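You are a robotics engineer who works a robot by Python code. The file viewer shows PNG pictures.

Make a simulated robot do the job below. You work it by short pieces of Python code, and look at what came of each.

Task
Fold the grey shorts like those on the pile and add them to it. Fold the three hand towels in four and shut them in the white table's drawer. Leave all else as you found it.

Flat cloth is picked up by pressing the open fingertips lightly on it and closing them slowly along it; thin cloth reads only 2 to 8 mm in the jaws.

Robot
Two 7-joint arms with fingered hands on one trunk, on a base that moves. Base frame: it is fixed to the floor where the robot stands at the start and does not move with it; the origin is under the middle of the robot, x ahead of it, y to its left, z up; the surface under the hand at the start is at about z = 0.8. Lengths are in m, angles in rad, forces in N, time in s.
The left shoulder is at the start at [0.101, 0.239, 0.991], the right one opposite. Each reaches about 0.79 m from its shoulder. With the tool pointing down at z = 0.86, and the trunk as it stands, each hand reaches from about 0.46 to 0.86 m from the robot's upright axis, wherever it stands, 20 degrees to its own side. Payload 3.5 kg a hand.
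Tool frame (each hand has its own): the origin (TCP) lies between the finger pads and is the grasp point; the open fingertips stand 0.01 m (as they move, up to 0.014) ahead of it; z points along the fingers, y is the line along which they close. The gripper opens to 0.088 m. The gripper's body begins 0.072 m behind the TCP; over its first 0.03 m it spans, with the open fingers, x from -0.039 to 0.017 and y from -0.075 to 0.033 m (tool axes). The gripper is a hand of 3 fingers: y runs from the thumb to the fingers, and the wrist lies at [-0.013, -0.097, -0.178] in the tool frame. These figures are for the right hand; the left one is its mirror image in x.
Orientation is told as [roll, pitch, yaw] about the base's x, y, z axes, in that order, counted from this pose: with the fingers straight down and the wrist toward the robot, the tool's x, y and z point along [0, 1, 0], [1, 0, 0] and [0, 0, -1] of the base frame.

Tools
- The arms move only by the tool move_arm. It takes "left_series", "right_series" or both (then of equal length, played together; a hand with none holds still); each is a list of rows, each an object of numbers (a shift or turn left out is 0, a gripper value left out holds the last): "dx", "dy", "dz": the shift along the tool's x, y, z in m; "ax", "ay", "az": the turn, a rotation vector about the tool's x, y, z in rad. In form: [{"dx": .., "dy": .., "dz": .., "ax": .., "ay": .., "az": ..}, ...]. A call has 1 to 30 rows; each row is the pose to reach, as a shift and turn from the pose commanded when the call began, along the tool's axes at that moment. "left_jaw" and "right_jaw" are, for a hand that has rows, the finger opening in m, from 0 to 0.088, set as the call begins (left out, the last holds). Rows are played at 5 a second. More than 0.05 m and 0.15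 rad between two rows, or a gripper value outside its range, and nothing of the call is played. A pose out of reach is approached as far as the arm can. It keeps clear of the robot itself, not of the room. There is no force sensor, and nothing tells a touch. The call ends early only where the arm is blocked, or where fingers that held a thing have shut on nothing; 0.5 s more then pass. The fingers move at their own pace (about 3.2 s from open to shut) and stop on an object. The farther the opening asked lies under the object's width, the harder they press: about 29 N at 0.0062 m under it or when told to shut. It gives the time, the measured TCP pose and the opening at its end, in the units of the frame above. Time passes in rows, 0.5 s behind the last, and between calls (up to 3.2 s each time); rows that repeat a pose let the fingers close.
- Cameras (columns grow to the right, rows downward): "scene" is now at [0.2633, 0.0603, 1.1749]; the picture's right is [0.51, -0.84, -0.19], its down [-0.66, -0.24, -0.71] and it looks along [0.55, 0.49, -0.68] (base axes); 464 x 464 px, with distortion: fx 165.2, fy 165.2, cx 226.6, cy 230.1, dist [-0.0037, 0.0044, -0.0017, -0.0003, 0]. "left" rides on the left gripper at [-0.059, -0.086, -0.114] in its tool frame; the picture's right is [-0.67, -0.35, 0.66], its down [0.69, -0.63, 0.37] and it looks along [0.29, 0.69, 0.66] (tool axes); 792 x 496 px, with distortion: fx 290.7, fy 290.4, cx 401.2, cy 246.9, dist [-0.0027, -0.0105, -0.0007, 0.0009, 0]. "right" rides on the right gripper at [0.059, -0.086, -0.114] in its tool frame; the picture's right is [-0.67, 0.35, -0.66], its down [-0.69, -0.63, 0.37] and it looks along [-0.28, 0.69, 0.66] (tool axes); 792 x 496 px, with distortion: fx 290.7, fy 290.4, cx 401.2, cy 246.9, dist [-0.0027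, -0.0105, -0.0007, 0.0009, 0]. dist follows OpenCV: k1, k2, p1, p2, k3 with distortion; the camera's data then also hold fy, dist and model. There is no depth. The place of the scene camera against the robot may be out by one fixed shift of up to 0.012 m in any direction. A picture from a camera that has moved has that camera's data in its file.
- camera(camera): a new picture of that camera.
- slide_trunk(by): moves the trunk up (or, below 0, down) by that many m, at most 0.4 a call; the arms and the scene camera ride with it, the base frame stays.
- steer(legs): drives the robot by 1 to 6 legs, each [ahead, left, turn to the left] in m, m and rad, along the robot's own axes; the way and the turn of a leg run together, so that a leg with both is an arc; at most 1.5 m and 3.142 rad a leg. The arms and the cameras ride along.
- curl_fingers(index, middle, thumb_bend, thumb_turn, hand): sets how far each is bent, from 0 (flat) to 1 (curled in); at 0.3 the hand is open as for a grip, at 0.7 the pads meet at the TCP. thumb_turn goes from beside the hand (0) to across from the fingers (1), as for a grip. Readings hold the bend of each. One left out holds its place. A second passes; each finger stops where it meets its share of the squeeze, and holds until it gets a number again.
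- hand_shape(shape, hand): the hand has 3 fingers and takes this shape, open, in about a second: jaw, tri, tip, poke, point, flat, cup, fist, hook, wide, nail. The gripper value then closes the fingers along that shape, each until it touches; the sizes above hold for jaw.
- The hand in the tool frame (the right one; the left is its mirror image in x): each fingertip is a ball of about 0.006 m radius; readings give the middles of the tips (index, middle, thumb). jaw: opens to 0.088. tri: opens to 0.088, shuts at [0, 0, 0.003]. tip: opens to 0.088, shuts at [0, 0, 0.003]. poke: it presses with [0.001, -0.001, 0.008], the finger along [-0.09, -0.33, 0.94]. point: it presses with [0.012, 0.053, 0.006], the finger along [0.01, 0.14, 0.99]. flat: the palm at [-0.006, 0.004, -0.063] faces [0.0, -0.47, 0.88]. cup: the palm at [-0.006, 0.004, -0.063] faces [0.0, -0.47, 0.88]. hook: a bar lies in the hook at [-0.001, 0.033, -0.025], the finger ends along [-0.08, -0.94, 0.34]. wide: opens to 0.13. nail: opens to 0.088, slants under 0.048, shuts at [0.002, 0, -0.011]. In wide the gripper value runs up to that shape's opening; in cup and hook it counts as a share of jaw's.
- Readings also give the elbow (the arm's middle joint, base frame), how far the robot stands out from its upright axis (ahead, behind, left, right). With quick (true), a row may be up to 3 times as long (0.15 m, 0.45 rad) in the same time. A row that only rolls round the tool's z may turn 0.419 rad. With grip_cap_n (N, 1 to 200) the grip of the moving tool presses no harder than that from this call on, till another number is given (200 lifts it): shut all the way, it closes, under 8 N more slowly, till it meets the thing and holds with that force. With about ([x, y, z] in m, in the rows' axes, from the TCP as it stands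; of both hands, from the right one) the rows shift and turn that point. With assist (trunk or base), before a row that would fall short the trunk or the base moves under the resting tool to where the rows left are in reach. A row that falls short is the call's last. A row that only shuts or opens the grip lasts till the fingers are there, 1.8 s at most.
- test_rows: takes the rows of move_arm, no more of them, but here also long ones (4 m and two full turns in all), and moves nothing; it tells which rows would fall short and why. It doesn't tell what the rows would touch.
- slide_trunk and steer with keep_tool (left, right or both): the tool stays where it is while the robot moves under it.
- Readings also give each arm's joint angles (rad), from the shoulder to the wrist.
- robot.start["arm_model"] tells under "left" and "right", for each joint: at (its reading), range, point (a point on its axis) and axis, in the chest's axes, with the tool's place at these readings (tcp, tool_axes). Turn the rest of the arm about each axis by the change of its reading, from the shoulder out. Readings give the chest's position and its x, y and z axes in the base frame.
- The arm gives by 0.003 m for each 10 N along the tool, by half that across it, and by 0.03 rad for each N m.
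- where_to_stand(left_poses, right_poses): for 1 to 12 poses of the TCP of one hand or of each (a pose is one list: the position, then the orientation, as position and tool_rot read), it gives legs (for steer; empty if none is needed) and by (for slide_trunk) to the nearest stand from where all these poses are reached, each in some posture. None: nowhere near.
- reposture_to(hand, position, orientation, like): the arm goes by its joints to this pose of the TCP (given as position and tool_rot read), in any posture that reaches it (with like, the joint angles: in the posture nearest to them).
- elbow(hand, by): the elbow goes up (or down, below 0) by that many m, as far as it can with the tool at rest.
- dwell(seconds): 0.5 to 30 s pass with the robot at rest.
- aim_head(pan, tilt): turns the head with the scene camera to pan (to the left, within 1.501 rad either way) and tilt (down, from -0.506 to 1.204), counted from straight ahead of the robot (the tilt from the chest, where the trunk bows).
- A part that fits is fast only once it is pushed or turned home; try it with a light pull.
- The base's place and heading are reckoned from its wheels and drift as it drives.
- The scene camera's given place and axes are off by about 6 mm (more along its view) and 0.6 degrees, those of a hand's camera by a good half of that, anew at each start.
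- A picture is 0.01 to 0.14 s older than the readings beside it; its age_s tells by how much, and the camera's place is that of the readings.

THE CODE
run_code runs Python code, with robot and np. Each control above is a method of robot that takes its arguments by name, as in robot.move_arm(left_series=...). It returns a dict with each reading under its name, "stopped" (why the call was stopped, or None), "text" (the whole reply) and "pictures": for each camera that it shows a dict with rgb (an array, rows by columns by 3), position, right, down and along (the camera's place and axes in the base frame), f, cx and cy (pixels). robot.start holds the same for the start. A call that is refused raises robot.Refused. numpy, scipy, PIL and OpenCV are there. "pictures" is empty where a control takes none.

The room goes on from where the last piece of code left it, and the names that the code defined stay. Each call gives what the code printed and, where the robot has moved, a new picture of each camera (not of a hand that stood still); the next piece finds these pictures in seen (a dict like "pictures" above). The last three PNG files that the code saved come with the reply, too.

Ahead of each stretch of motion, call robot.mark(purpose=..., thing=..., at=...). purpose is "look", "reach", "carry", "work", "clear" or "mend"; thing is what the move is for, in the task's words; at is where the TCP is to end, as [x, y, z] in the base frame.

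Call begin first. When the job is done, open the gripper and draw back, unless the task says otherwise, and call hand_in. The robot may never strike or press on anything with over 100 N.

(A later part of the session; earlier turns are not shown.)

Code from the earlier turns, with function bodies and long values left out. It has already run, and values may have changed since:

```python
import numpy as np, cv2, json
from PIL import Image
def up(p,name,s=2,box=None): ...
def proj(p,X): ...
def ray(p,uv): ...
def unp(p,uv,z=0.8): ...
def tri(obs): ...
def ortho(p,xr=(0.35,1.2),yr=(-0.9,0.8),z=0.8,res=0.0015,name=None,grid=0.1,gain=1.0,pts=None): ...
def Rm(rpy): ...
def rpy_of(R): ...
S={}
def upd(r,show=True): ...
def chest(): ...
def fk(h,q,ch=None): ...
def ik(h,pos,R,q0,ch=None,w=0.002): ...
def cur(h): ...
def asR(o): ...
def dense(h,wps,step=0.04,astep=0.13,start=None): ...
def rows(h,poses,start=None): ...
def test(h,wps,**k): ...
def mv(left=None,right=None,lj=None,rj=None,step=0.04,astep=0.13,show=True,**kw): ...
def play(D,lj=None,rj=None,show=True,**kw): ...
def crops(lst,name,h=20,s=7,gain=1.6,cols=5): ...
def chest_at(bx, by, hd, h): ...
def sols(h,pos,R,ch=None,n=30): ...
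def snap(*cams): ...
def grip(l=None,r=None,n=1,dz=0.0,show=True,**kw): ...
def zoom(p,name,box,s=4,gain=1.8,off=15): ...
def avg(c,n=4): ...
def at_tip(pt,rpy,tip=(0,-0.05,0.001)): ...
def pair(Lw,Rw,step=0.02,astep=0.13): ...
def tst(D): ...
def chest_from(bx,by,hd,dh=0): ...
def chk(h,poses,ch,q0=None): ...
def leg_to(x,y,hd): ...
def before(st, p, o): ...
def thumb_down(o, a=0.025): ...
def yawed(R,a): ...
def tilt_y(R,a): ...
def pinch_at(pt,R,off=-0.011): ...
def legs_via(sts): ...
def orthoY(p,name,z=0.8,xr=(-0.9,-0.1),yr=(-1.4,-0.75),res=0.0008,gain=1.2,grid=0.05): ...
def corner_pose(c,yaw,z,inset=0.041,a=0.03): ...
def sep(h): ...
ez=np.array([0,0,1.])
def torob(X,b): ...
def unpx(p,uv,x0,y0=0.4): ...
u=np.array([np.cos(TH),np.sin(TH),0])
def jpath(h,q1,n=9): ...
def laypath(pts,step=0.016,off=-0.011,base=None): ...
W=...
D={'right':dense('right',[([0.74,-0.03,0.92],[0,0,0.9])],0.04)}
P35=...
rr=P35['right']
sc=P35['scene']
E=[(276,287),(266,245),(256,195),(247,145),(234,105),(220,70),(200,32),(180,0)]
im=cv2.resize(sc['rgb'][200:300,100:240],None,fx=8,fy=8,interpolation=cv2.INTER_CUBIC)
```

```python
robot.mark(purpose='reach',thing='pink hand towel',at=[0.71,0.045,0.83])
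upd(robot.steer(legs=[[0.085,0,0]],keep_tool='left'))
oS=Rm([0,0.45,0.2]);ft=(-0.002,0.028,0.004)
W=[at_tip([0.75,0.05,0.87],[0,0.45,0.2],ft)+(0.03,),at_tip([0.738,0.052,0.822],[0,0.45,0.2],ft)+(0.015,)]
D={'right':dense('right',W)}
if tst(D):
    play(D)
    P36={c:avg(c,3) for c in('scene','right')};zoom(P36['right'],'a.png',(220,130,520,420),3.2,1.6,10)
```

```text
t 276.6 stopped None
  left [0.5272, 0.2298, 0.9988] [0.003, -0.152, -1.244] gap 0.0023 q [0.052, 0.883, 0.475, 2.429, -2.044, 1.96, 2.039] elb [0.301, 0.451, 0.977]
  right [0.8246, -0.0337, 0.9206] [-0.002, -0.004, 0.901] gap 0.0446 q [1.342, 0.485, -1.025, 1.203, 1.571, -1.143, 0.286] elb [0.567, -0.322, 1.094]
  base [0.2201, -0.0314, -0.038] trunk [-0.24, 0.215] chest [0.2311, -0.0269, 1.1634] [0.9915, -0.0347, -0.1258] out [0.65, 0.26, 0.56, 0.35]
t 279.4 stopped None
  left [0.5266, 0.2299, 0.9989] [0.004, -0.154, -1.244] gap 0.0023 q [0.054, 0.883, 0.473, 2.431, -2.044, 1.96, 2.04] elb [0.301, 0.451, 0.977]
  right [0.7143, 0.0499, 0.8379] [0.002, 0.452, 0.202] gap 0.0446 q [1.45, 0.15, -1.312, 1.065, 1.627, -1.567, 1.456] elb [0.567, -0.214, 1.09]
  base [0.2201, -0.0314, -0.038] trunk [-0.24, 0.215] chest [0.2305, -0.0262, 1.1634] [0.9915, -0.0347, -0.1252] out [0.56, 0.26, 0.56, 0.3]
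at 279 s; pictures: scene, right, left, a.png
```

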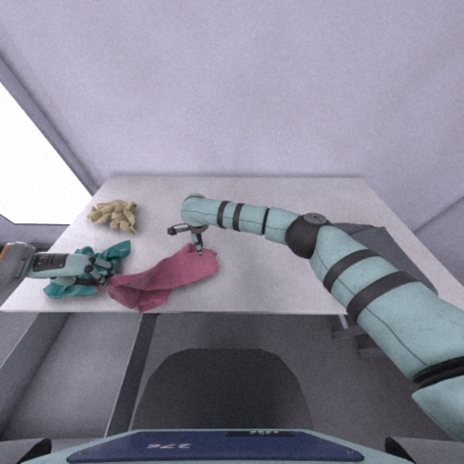

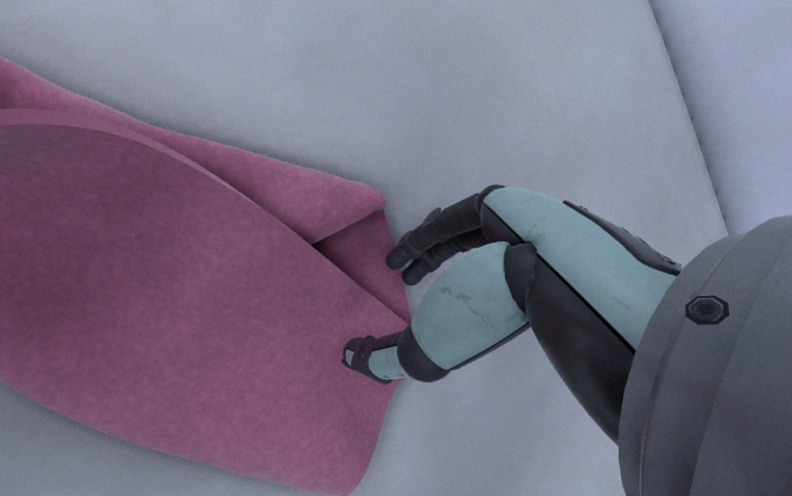

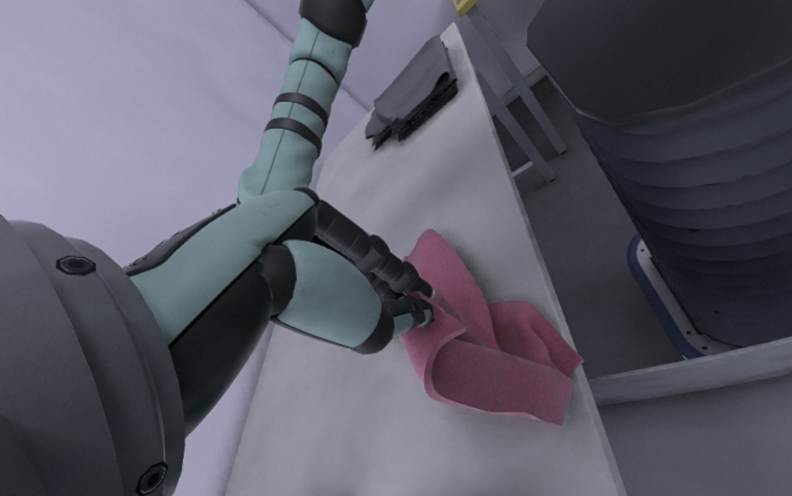

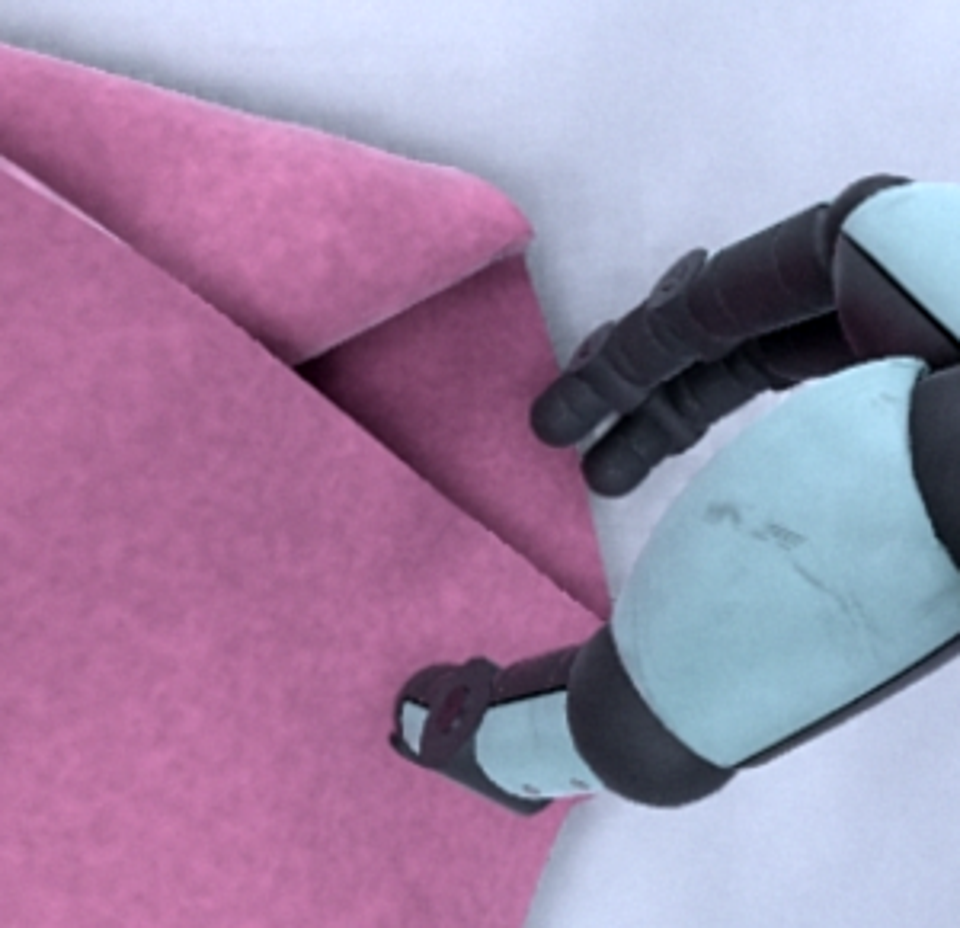

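```python
print('ruck tip',tri([(P35['right'],(308,190)),(P36['right'],(386,203))]),'junction',tri([(P35['right'],(254,186)),(P36['right'],(313,244))]))
W=[at_tip([0.73,0.056,0.8125],[0,0.45,0.2],ft)+(0.006,),at_tip([0.69,0.05,0.8125],[0,0.45,0.2],ft)+(0.008,)]
mv(right=W)
zoom(avg('right',3),'a.png',(220,130,520,420),3.2,1.6,10)
```

```text
ruck tip (array([0.7444, 0.092 , 0.8287]), [0.0017, 0.0017]) junction (array([0.7037, 0.0949, 0.808 ]), [0.0001, 0.0001])
t 281.6 stopped None
  left [0.5266, 0.2299, 0.999] [0.004, -0.154, -1.244] gap 0.0025 q [0.054, 0.883, 0.473, 2.431, -2.044, 1.96, 2.04] elb [0.301, 0.451, 0.977]
  right [0.6665, 0.0468, 0.8282] [0.002, 0.45, 0.201] gap 0.0446 q [1.415, 0.222, -1.368, 1.321, 1.593, -1.599, 1.66] elb [0.568, -0.238, 1.083]
  base [0.2201, -0.0314, -0.038] trunk [-0.24, 0.215] chest [0.2304, -0.0263, 1.1634] [0.9915, -0.0347, -0.1251] out [0.51, 0.26, 0.56, 0.3]
at 282 s; pictures: scene, right, a.png
```

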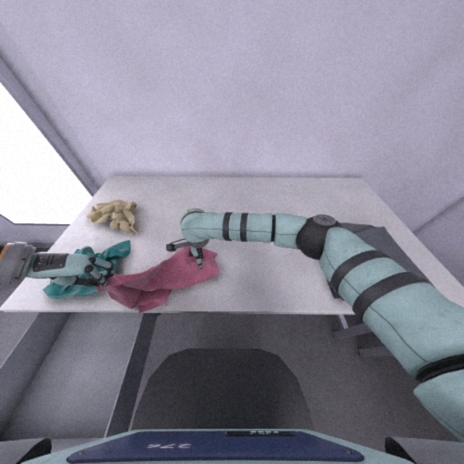

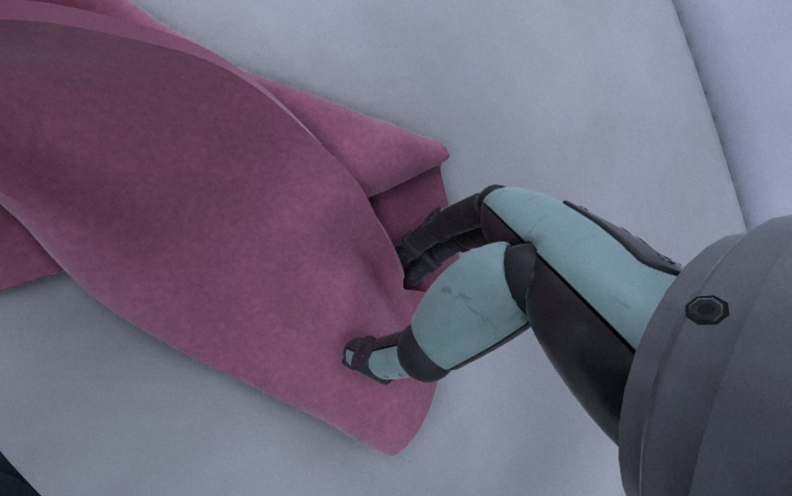

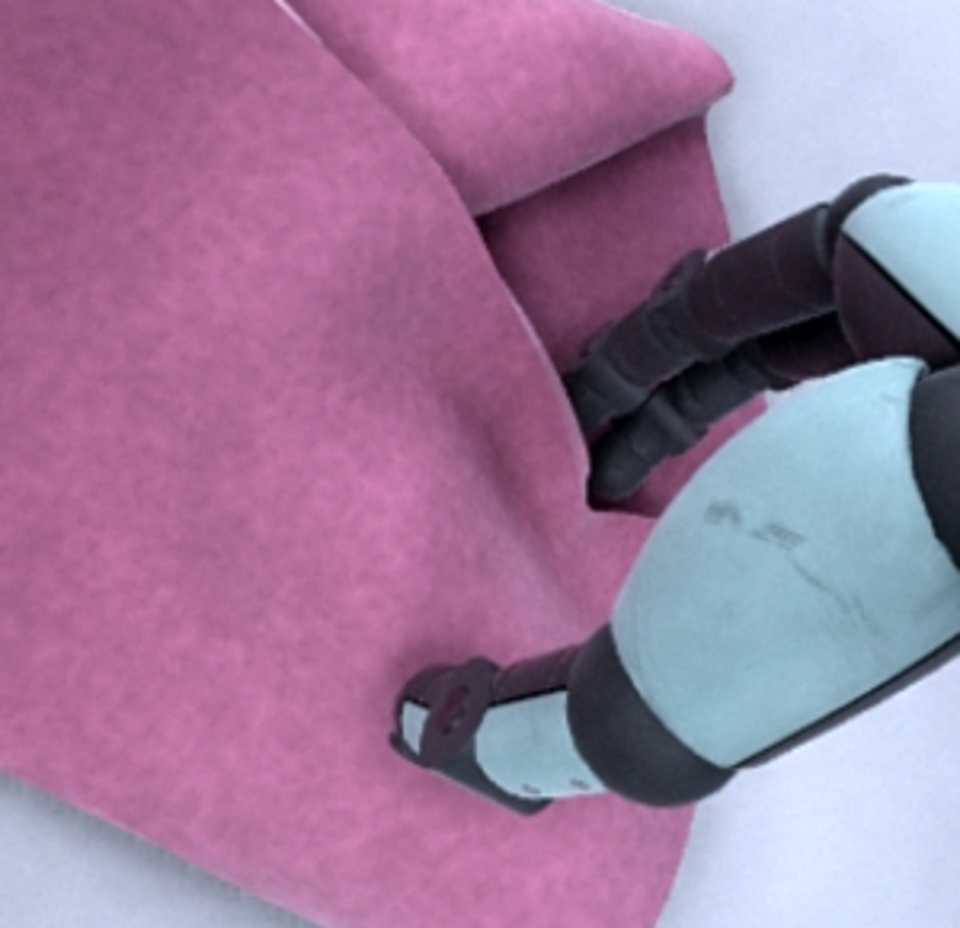

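```python
p,R=cur('right')
mv(right=[(p+[0,0,-0.004],None,0.0005)],rj=0.0);print(sep('right'),S['right_fingertips'])
zoom(avg('right',3),'a.png',(220,130,520,420),3.2,1.6,10)
if sep('right')[0]>0.005:
    p,R=cur('right');mv(right=[(p+[-0.01,-0.005,0.06],None,0.015)]);print(sep('right'))
```

```text
t 285.3 stopped None
  left [0.5266, 0.2298, 0.9989] [0.004, -0.154, -1.244] gap 0.0025 q [0.054, 0.883, 0.473, 2.431, -2.044, 1.96, 2.04] elb [0.302, 0.451, 0.977]
  right [0.6669, 0.0467, 0.8251] [0.002, 0.452, 0.202] gap 0.0 q [1.41, 0.218, -1.37, 1.312, 1.588, -1.593, 1.651] elb [0.567, -0.237, 1.082]
  base [0.2201, -0.0314, -0.038] trunk [-0.24, 0.215] chest [0.2304, -0.0263, 1.1634] [0.9915, -0.0347, -0.1251] out [0.51, 0.26, 0.56, 0.3]
(0.0135, -0.0039) [[0.0052, 0.0019, 0.0041], [-0.0094, 0.0037, 0.0039], [0.0012, -0.0107, 0.0033]]
t 287.0 stopped None
  left [0.5265, 0.2298, 0.999] [0.004, -0.154, -1.244] gap 0.0025 q [0.054, 0.883, 0.473, 2.431, -2.044, 1.96, 2.04] elb [0.301, 0.451, 0.977]
  right [0.6558, 0.0418, 0.8844] [0.002, 0.449, 0.202] gap 0.0 q [1.51, 0.3, -1.339, 1.47, 1.726, -1.7, 1.768] elb [0.578, -0.252, 1.119]
  base [0.2201, -0.0314, -0.038] trunk [-0.24, 0.215] chest [0.2303, -0.0264, 1.1634] [0.9915, -0.0347, -0.125] out [0.5, 0.26, 0.56, 0.3]
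(0.0129, -0.0033)
at 287 s; pictures: scene, right, a.png
```

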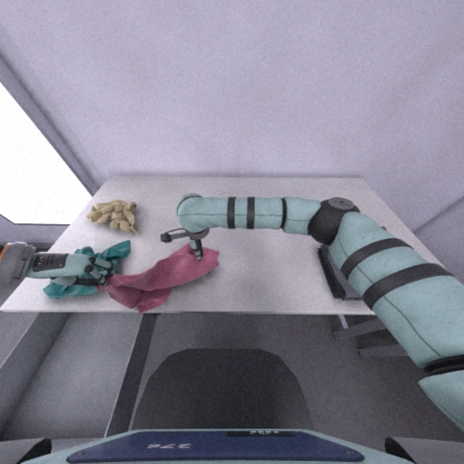

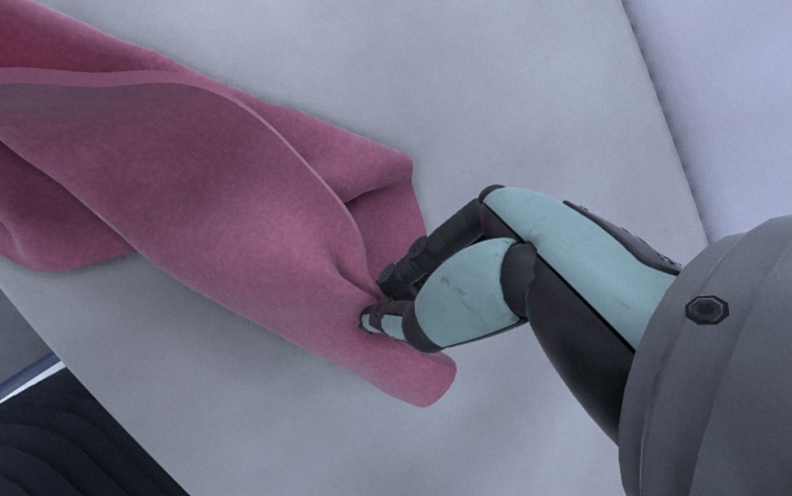

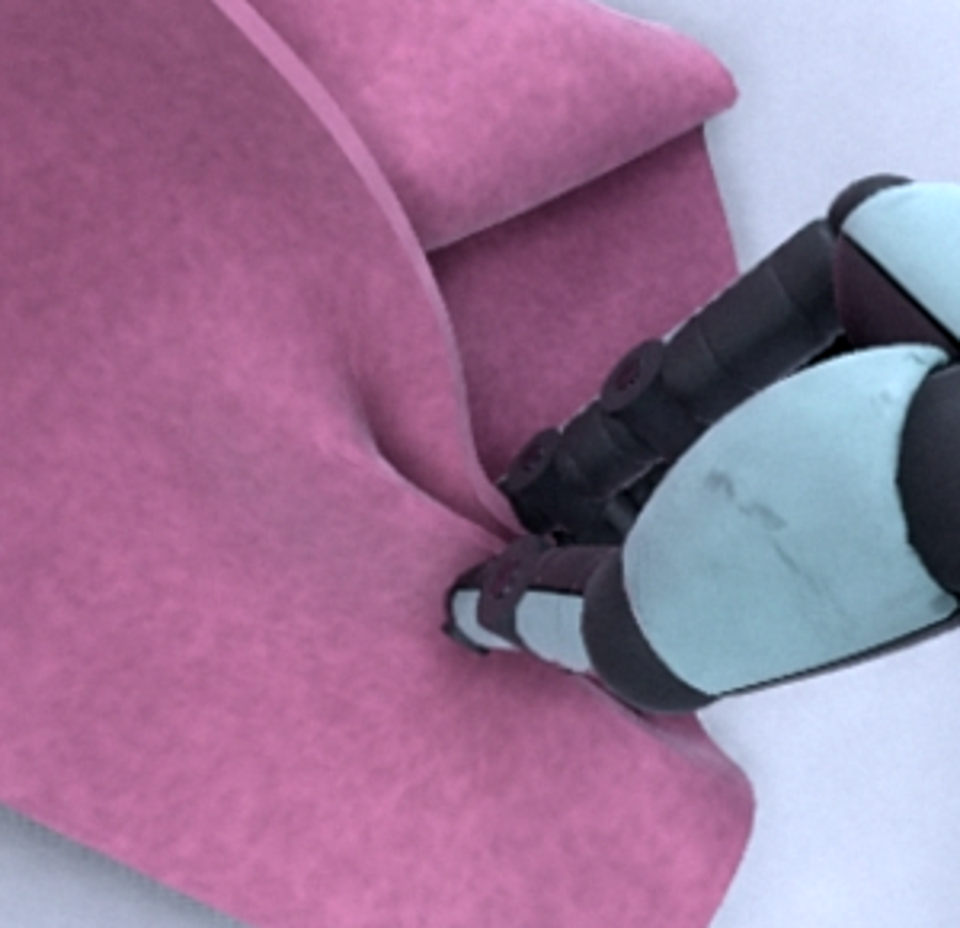

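```python
robot.mark(purpose='work',thing='pink hand towel',at=[0.68,0.15,1.13])
D=pair([([0.60,0.22,1.06],[0,-0.1,-1.25]),([0.68,0.16,1.135],[0,0,-1.3])],[([0.66,-0.03,1.03],[0,0.2,0.25]),([0.667,-0.165,1.135],[0,0,0.3])],0.025)
if tst(D):
    play(D);print(sep('left'),sep('right'))
    P37={c:avg(c,2) for c in('scene',)};zoom(P37['scene'],'a.png',(100,140,360,320),4,1.2,0)
```

```text
t 290.9 stopped None
  left [0.6799, 0.1586, 1.1354] [0.002, 0.003, -1.302] gap 0.0025 q [1.098, 1.026, -0.225, 1.85, -2.105, 2.091, 2.162] elb [0.514, 0.409, 1.125]
  right [0.666, -0.1648, 1.1356] [-0.002, -0.002, 0.295] gap 0.0 q [1.649, 1.192, -0.96, 2.161, 1.923, -1.733, 1.581] elb [0.489, -0.472, 1.249]
  base [0.2201, -0.0314, -0.038] trunk [-0.24, 0.215] chest [0.2308, -0.0281, 1.1644] [0.9916, -0.0346, -0.1247] out [0.49, 0.26, 0.53, 0.5]
(0.0124, -0.0013) (0.0135, -0.0029)
at 291 s; pictures: scene, right, left, a.png
```

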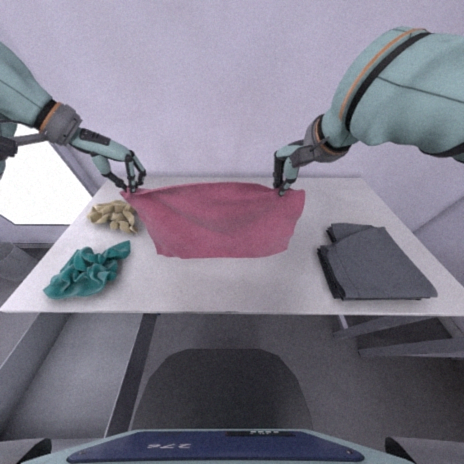

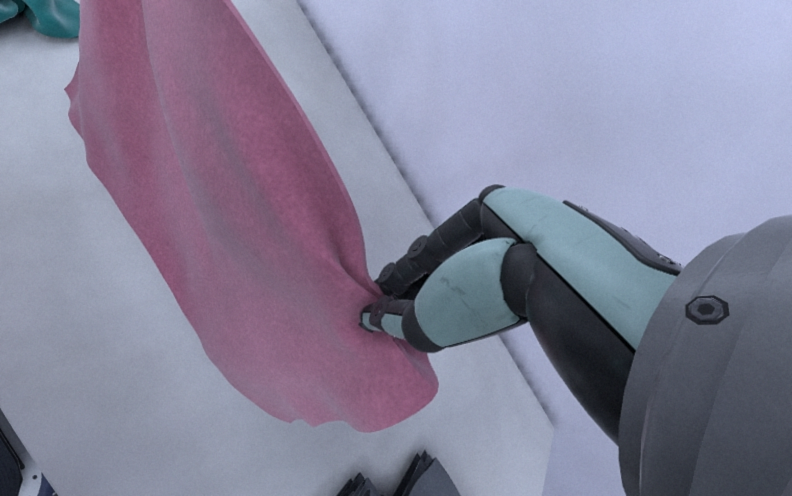

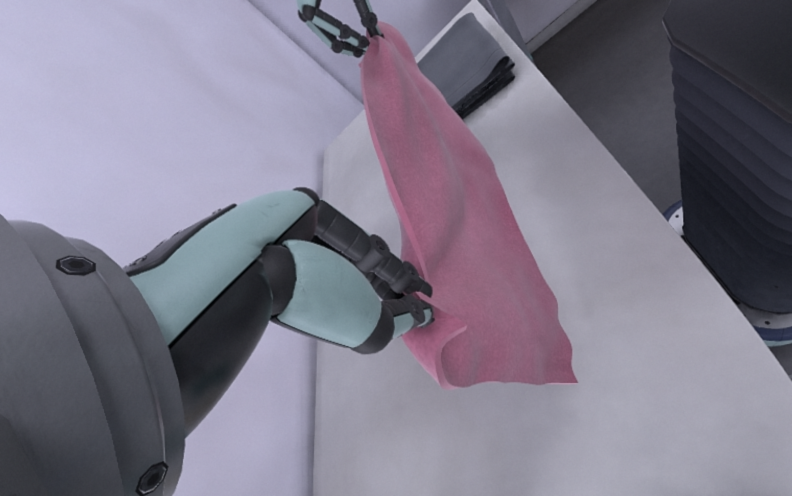

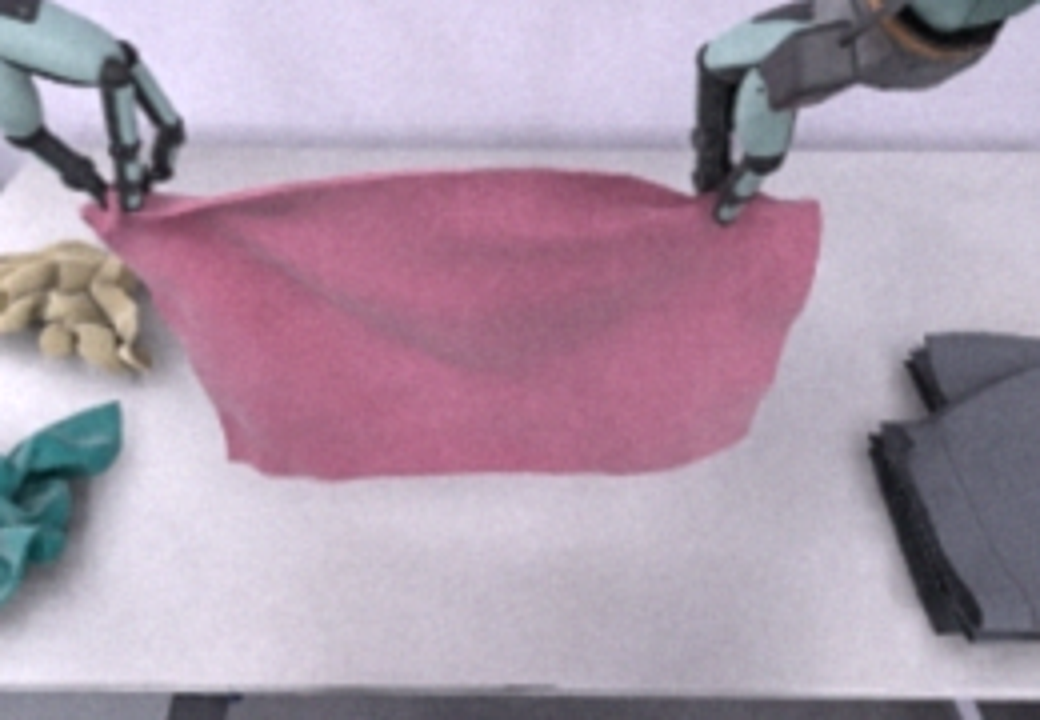

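```python
D=pair([([0.78,0.155,1.135],[0,-0.1,-1.25]),([0.875,0.14,1.13],[0,-0.2,-1.2])],[([0.76,-0.183,1.12],[0,-0.1,0.25]),([0.85,-0.2,1.105],[0,-0.2,0.2])],0.015)
if tst(D):
    play(D);print(sep('left'),sep('right'))
    P37={c:avg(c,1) for c in('scene','left','right')};zoom(P37['scene'],'a.png',(100,130,360,310),4,1.2,0)
```

```text
t 297.5 stopped None
  left [0.8754, 0.1386, 1.1292] [-0.005, -0.199, -1.199] gap 0.0009 q [1.429, 0.728, -0.38, 0.902, -2.154, 1.833, 1.784] elb [0.58, 0.309, 1.162]
  right [0.8515, -0.1994, 1.104] [-0.002, -0.194, 0.206] gap 0.0 q [1.468, 0.965, -0.923, 1.599, 1.442, -1.414, 1.136] elb [0.529, -0.437, 1.186]
  base [0.2201, -0.0314, -0.038] trunk [-0.24, 0.215] chest [0.2325, -0.0284, 1.1643] [0.9914, -0.0345, -0.1263] out [0.68, 0.26, 0.42, 0.47]
(0.0133, -0.0011) (0.0128, -0.003)
at 298 s; pictures: scene, right, left, a.png
```

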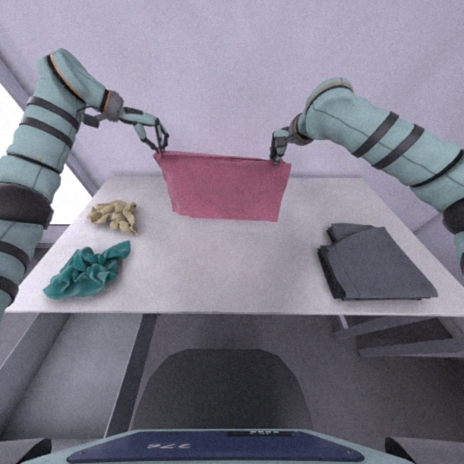

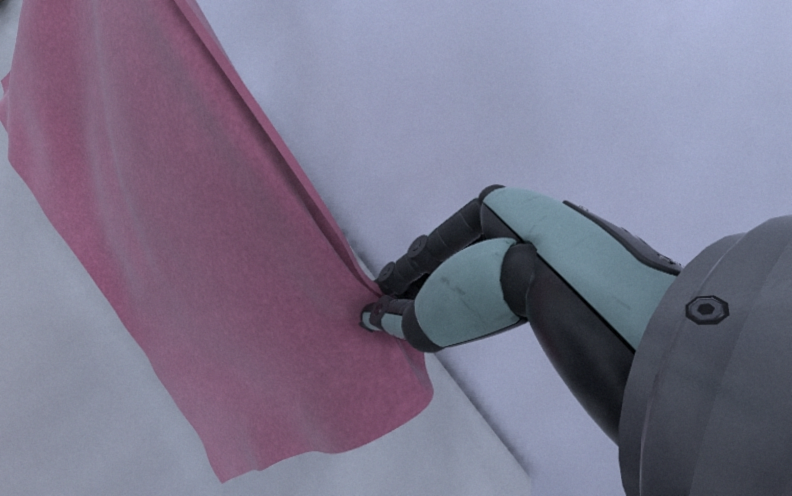

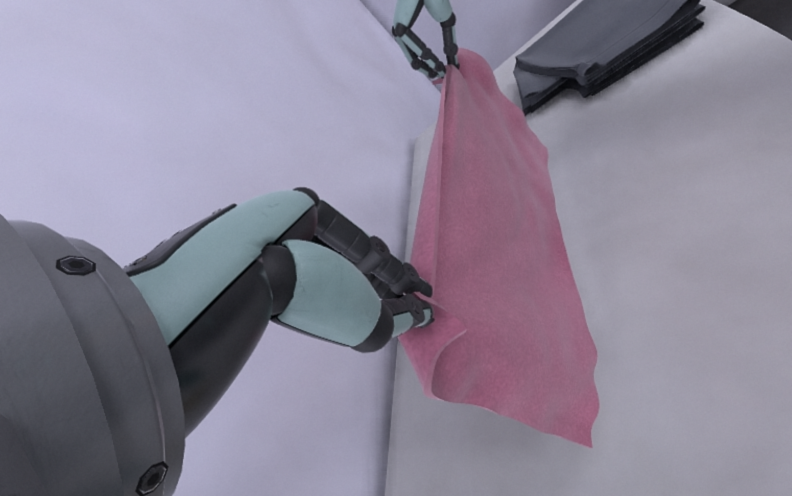

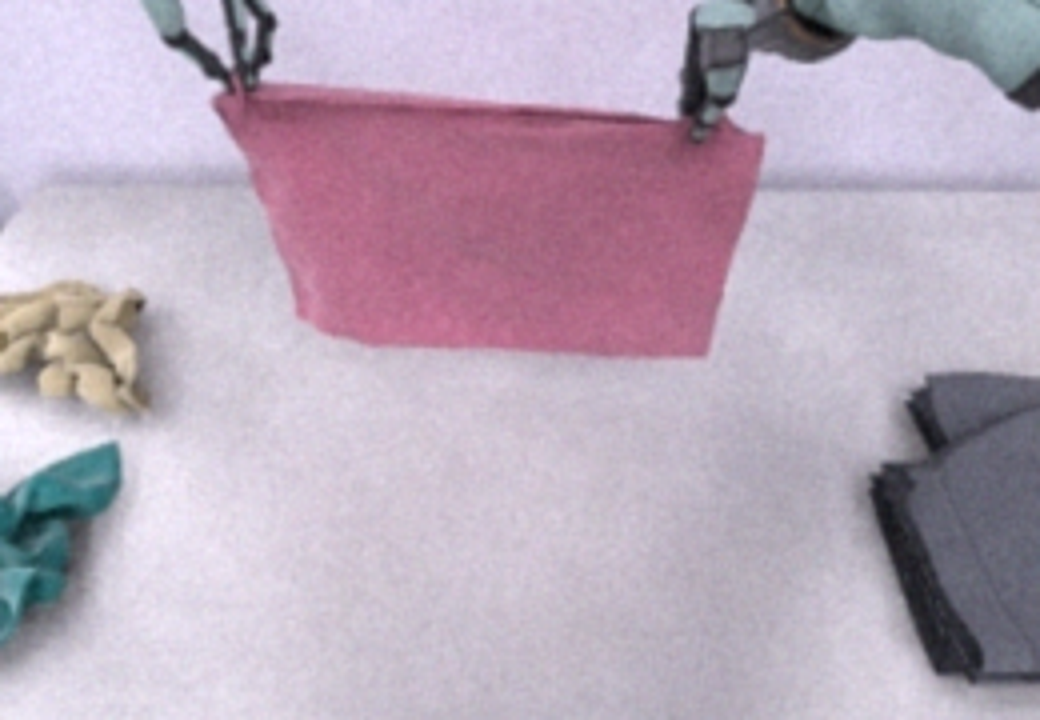

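```python
Q=snap()
up(Q['left'],'a.png',1);up(Q['right'],'b.png',1)
print(tri([(P37['left'],(592,446)),(P37['scene'],(174,210))]),tri([(P37['right'],(222,483)),(P37['scene'],(277,221)),(P37['left'],(548,152))]))
```

```text
(array([0.891 , 0.1728, 0.8679]), [0.0026, 0.0026]) (array([ 0.8127, -0.2534,  0.866 ]), [0.0046, 0.0037, 0.0022])
at 301 s; pictures: a.png, b.png
```

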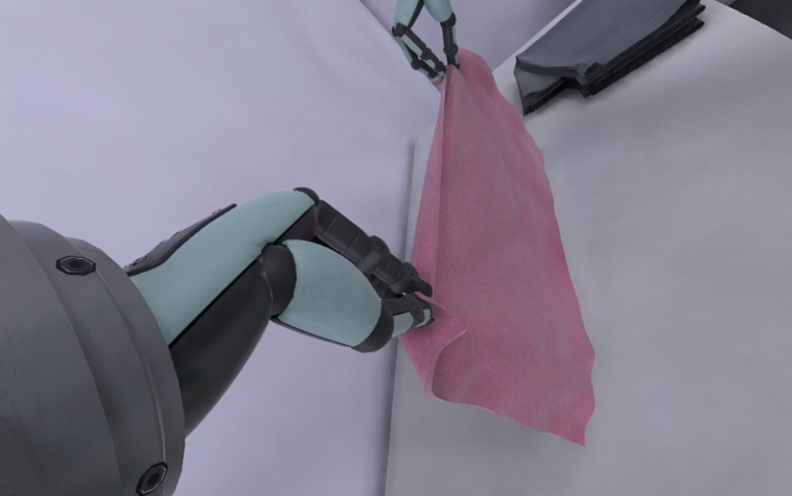

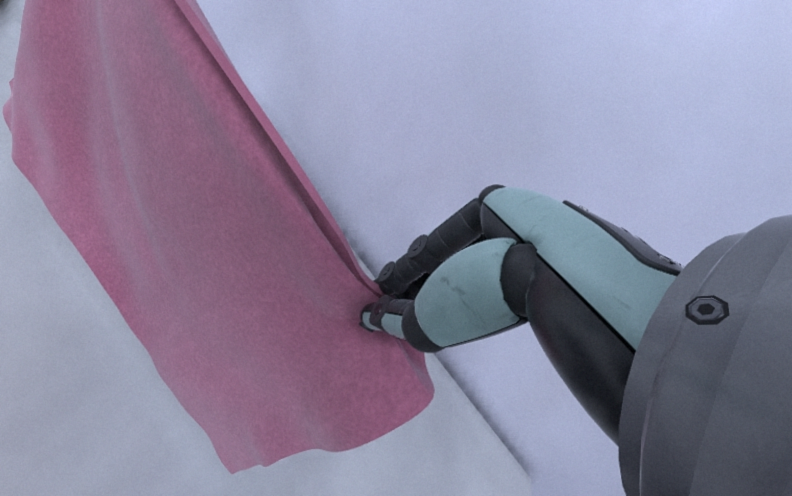

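```python
pl,Rl=cur('left');pr,Rr=cur('right')
path=[(0.0,-0.04,0.012),(-0.03,-0.056,0.017),(-0.11,-0.088,0.025)]
D=pair([(pl+u*a+ez*b,None,s) for a,b,s in path],[(pr+u*a+ez*b,None) for a,b,s in path])
play(D);print(sep('left'),sep('right'))
zoom(avg('scene',3),'a.png',(100,140,360,320),4,1.2,0)
```

```text
t 303.2 stopped None
  left [0.7658, 0.1449, 1.0401] [-0.002, -0.201, -1.196] gap 0.0014 q [0.901, 0.82, -0.19, 1.655, -2.169, 1.752, 2.1] elb [0.51, 0.381, 1.045]
  right [0.7415, -0.1932, 1.0167] [-0.003, -0.199, 0.204] gap 0.0 q [1.225, 1.124, -0.953, 2.131, 1.223, -1.463, 1.518] elb [0.485, -0.487, 1.146]
  base [0.2201, -0.0314, -0.038] trunk [-0.24, 0.215] chest [0.2318, -0.0281, 1.1624] [0.9913, -0.0345, -0.1272] out [0.57, 0.26, 0.5, 0.52]
(0.0135, -0.001) (0.0128, -0.003)
at 303 s; pictures: scene, right, left, a.png
```

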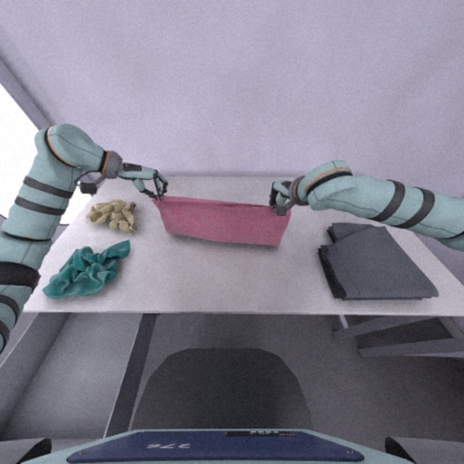

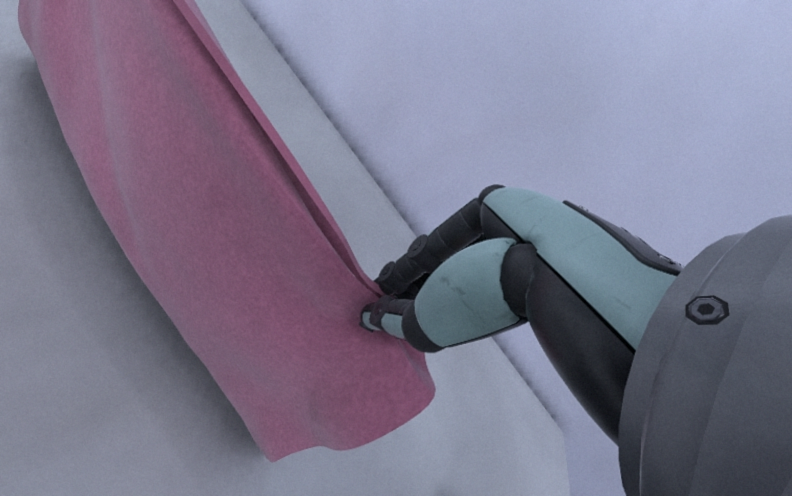

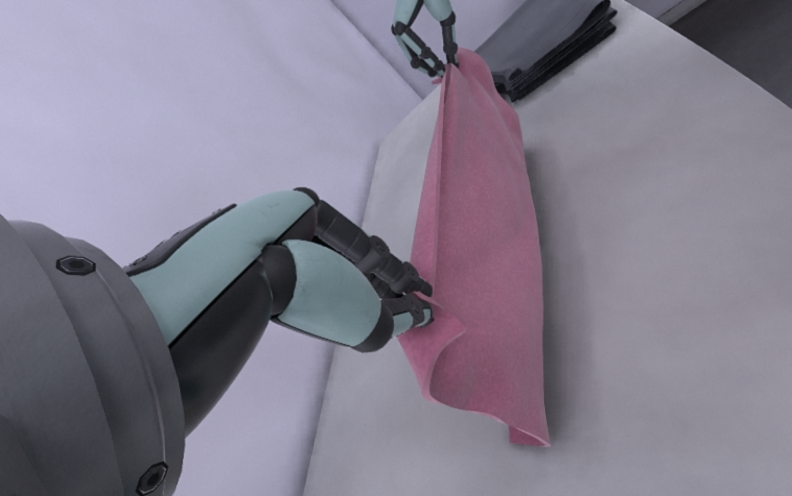

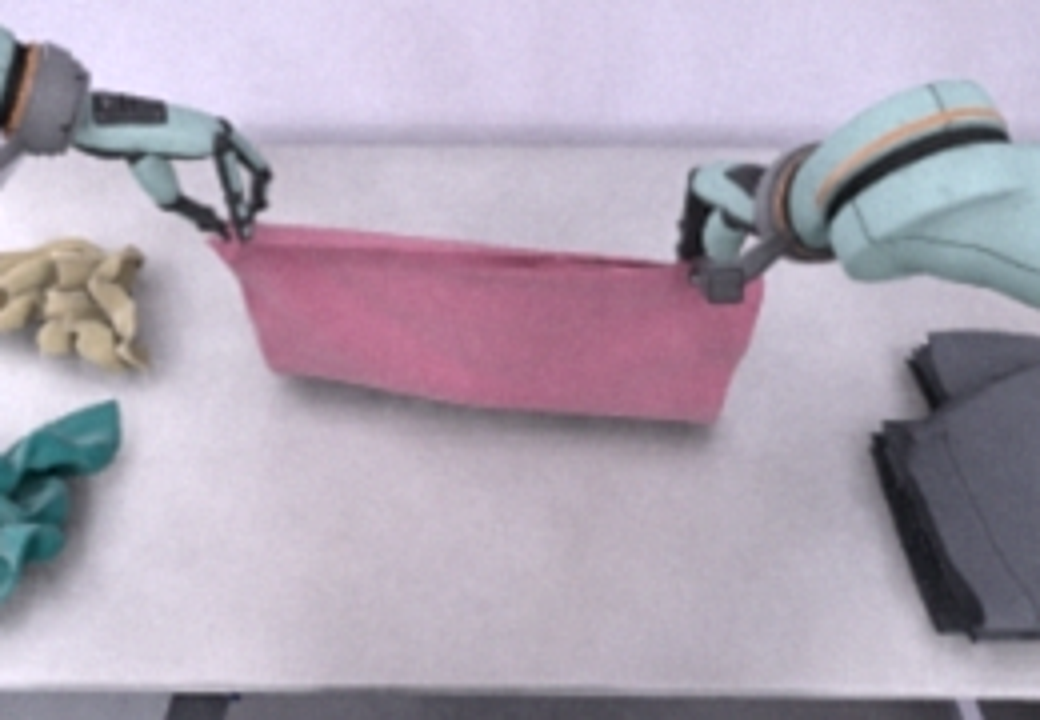

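```python
D=pair([(pl+u*-0.17+ez*-0.135,[0,-0.1,-1.2]),(pl+u*-0.225+ez*-0.195,[0,0,-1.2])],[(pr+u*-0.165+ez*-0.13,[0,-0.1,0.25]),(pr+u*-0.213+ez*-0.182,[0,0,0.3])],0.02)
if tst(D):
    play(D);print(sep('left'),sep('right'))
    P38={c:avg(c,3) for c in('scene','left','right')}
    for c,n in zip(P38,'abc'): ortho(P38[c],xr=(0.55,0.95),yr=(-0.35,0.3),z=0.804,res=0.0008,name=n+'.png',gain=1.1,grid=0.05)
```

```text
t 307.5 stopped None
  left [0.6501, 0.1493, 0.9354] [0.005, -0.003, -1.201] gap 0.0014 q [0.538, 0.881, -0.234, 2.101, -2.339, 1.726, 2.278] elb [0.429, 0.418, 0.994]
  right [0.6383, -0.1886, 0.922] [0.004, -0.007, 0.298] gap 0.0 q [1.04, 1.152, -1.058, 2.354, 1.164, -1.492, 1.595] elb [0.458, -0.504, 1.112]
  base [0.2201, -0.0314, -0.038] trunk [-0.24, 0.215] chest [0.2304, -0.0282, 1.1632] [0.9915, -0.0345, -0.1254] out [0.46, 0.26, 0.53, 0.53]
(0.0135, -0.001) (0.0134, -0.0027)
at 308 s; pictures: scene, right, left, a.png, b.png, c.png
```

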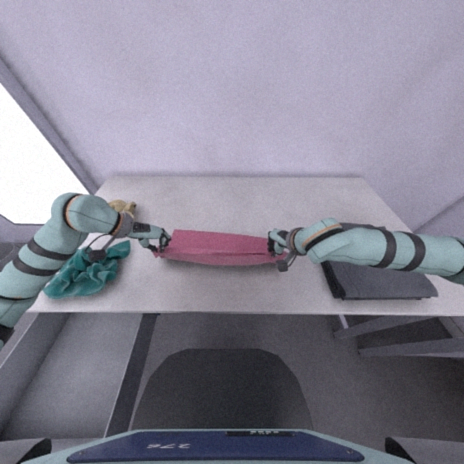

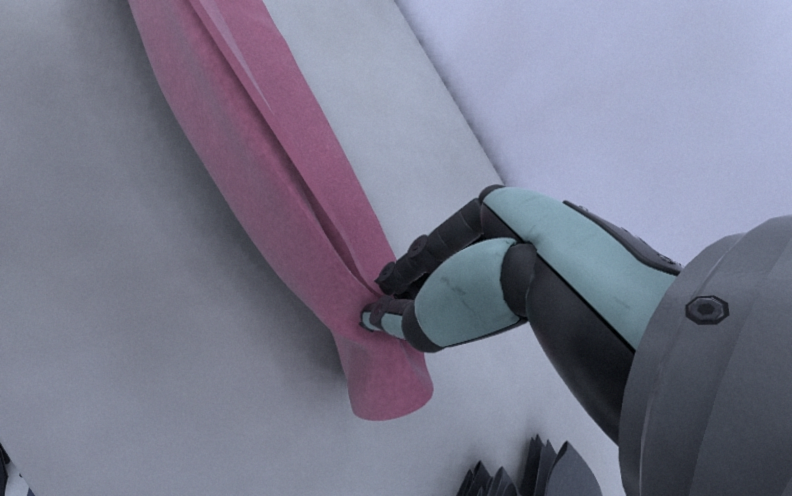

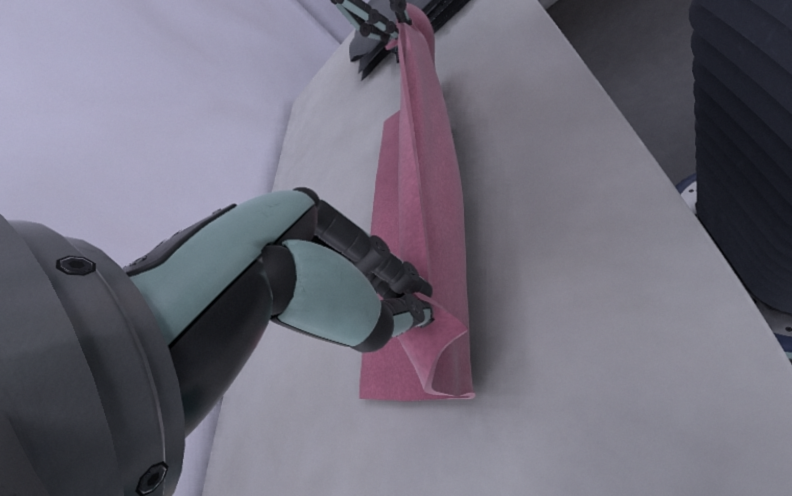

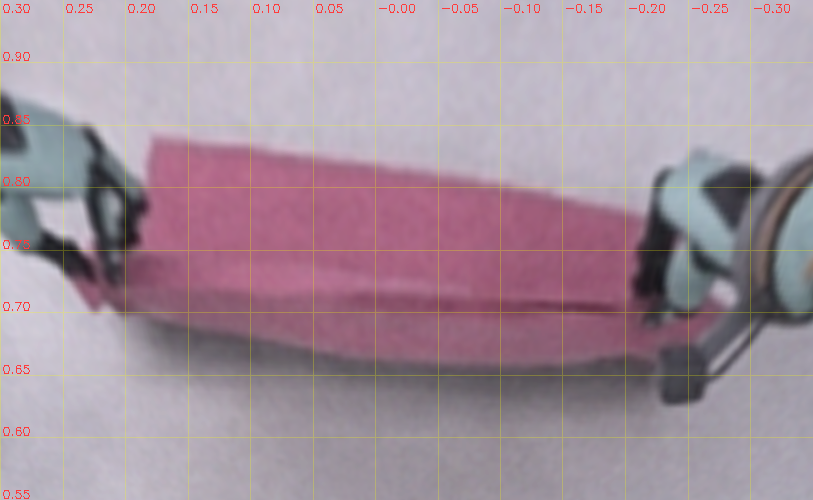

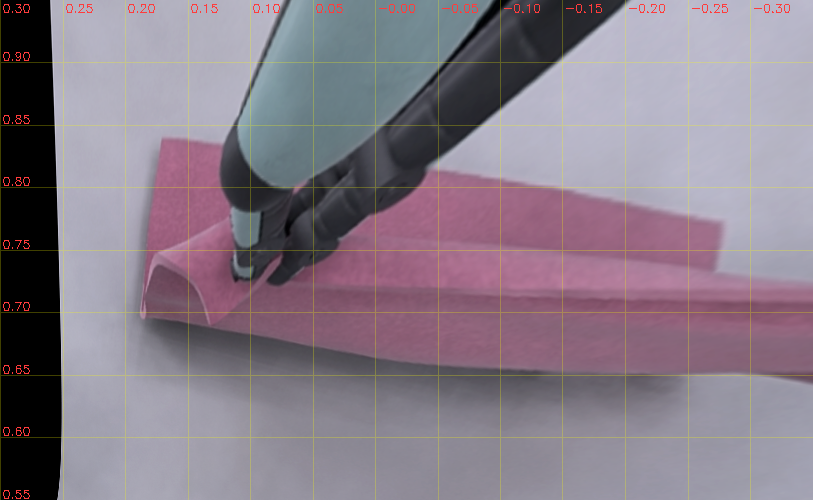

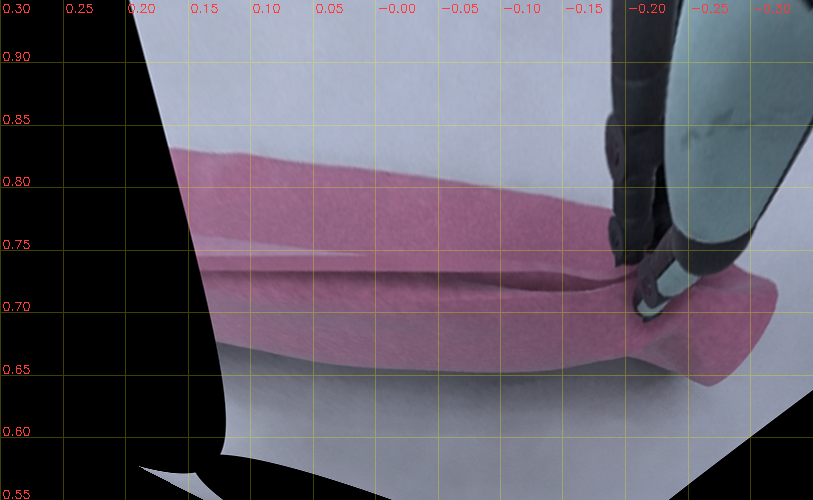

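```python
D=pair([([0.70,0.142,0.935],[0,0,-1.25]),([0.755,0.135,0.895],[0,0,-1.3]),([0.788,0.13,0.852],[0,0,-1.3])],[([0.655,-0.193,0.912],[0,0,0.25]),([0.693,-0.198,0.885],[0,0.1,0.15]),([0.716,-0.202,0.852],[0,0.2,0.05])],0.014)
if tst(D):
    play(D);print(sep('left'),sep('right'))
    P38={c:avg(c,3) for c in('scene','left','right')}
    ortho(P38['scene'],xr=(0.55,0.95),yr=(-0.35,0.3),z=0.81,res=0.0008,name='a.png',gain=1.1,grid=0.05)
```

```text
t 310.7 stopped None
  left [0.7867, 0.1301, 0.85] [-0.009, 0.0, -1.304] gap 0.0014 q [0.84, 0.649, -0.457, 1.325, -2.262, 1.56, 1.838] elb [0.508, 0.339, 0.999]
  right [0.7156, -0.2018, 0.8512] [0.002, 0.206, 0.054] gap 0.0 q [1.089, 0.93, -1.127, 1.859, 1.3, -1.508, 1.55] elb [0.497, -0.456, 1.081]
  base [0.2201, -0.0314, -0.038] trunk [-0.24, 0.215] chest [0.2319, -0.0283, 1.1631] [0.9913, -0.0345, -0.1267] out [0.6, 0.26, 0.45, 0.48]
(0.0135, -0.001) (0.0142, -0.0032)
at 311 s; pictures: scene, right, left, a.png
```

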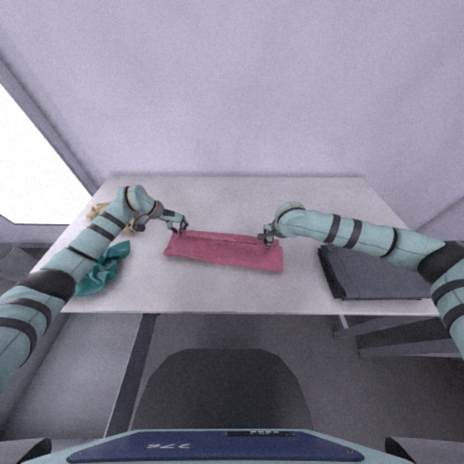

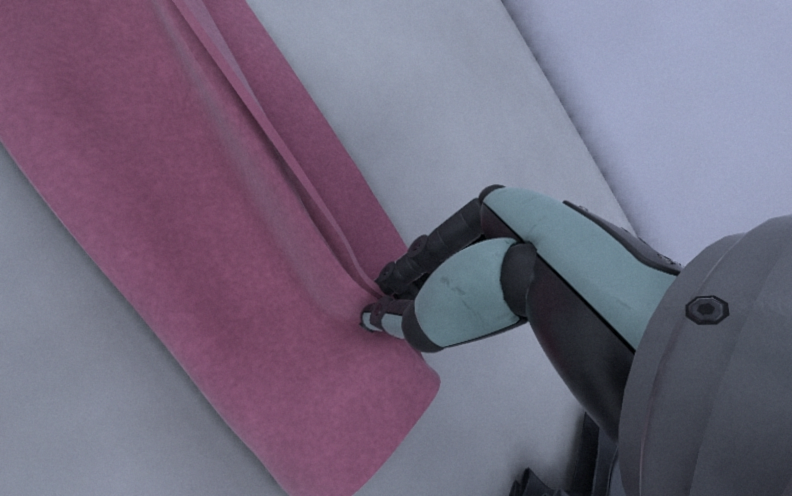

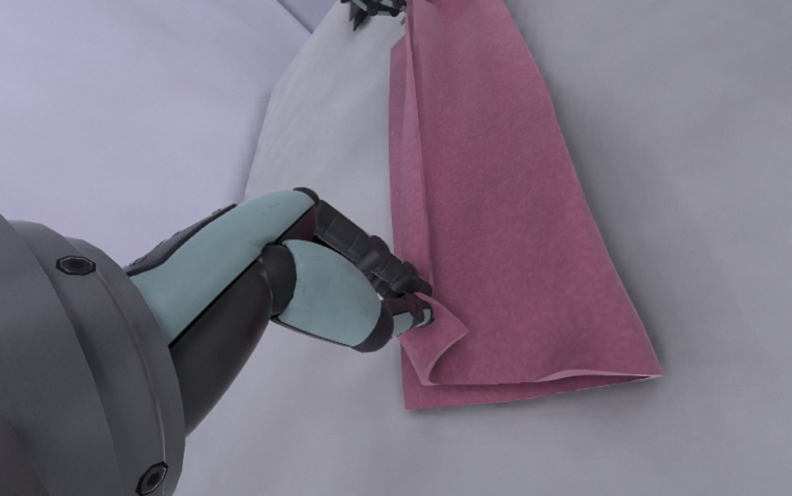

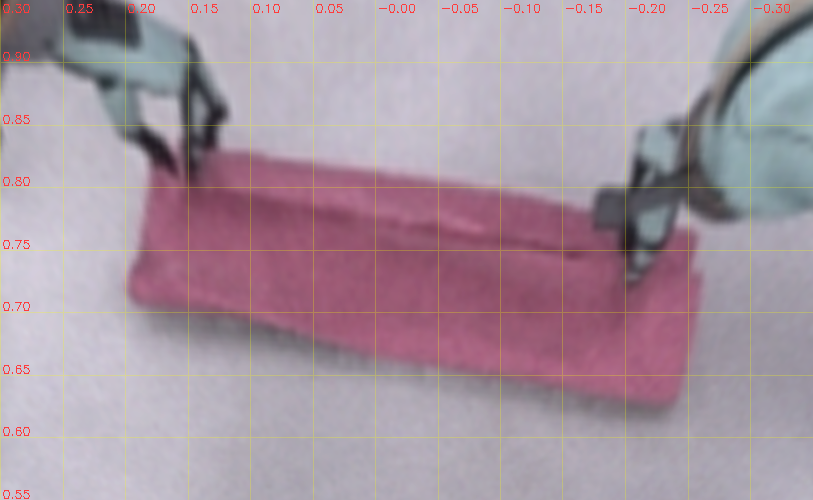

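```python
pl,_=cur('left');pr,_=cur('right')
play(pair([(pl+[-0.011,0.002,0],None)],[(pr+[0,0.002,0],None)],0.006),show=False)
robot.mark(purpose='clear',thing='pink hand towel',at=[0.77,0.14,0.92])
grip(0.045,0.05,n=8,show=False)
play(pair([([0.77,0.14,0.92],None)],[([0.71,-0.215,0.92],[0,0,0.3])],0.025))
P39={c:avg(c,3) for c in('scene','left','right')}
for c,n in zip(P39,'abc'): ortho(P39[c],xr=(0.55,0.95),yr=(-0.35,0.3),z=0.808,res=0.0008,name=n+'.png',gain=1.1,grid=0.05)
```

```text
t 315.8 stopped None
  left [0.7701, 0.1403, 0.9202] [-0.005, 0.002, -1.3] gap 0.0453 q [0.866, 0.752, -0.407, 1.504, -2.26, 1.698, 1.925] elb [0.508, 0.363, 1.022]
  right [0.7097, -0.2152, 0.9207] [-0.005, 0.005, 0.297] gap 0.0495 q [1.065, 1.127, -1.016, 2.08, 1.232, -1.335, 1.309] elb [0.466, -0.498, 1.113]
  base [0.2201, -0.0314, -0.038] trunk [-0.24, 0.215] chest [0.2309, -0.0284, 1.1636] [0.9915, -0.0344, -0.1255] out [0.58, 0.26, 0.48, 0.52]
at 316 s; pictures: scene, right, left, a.png, b.png, c.png
```

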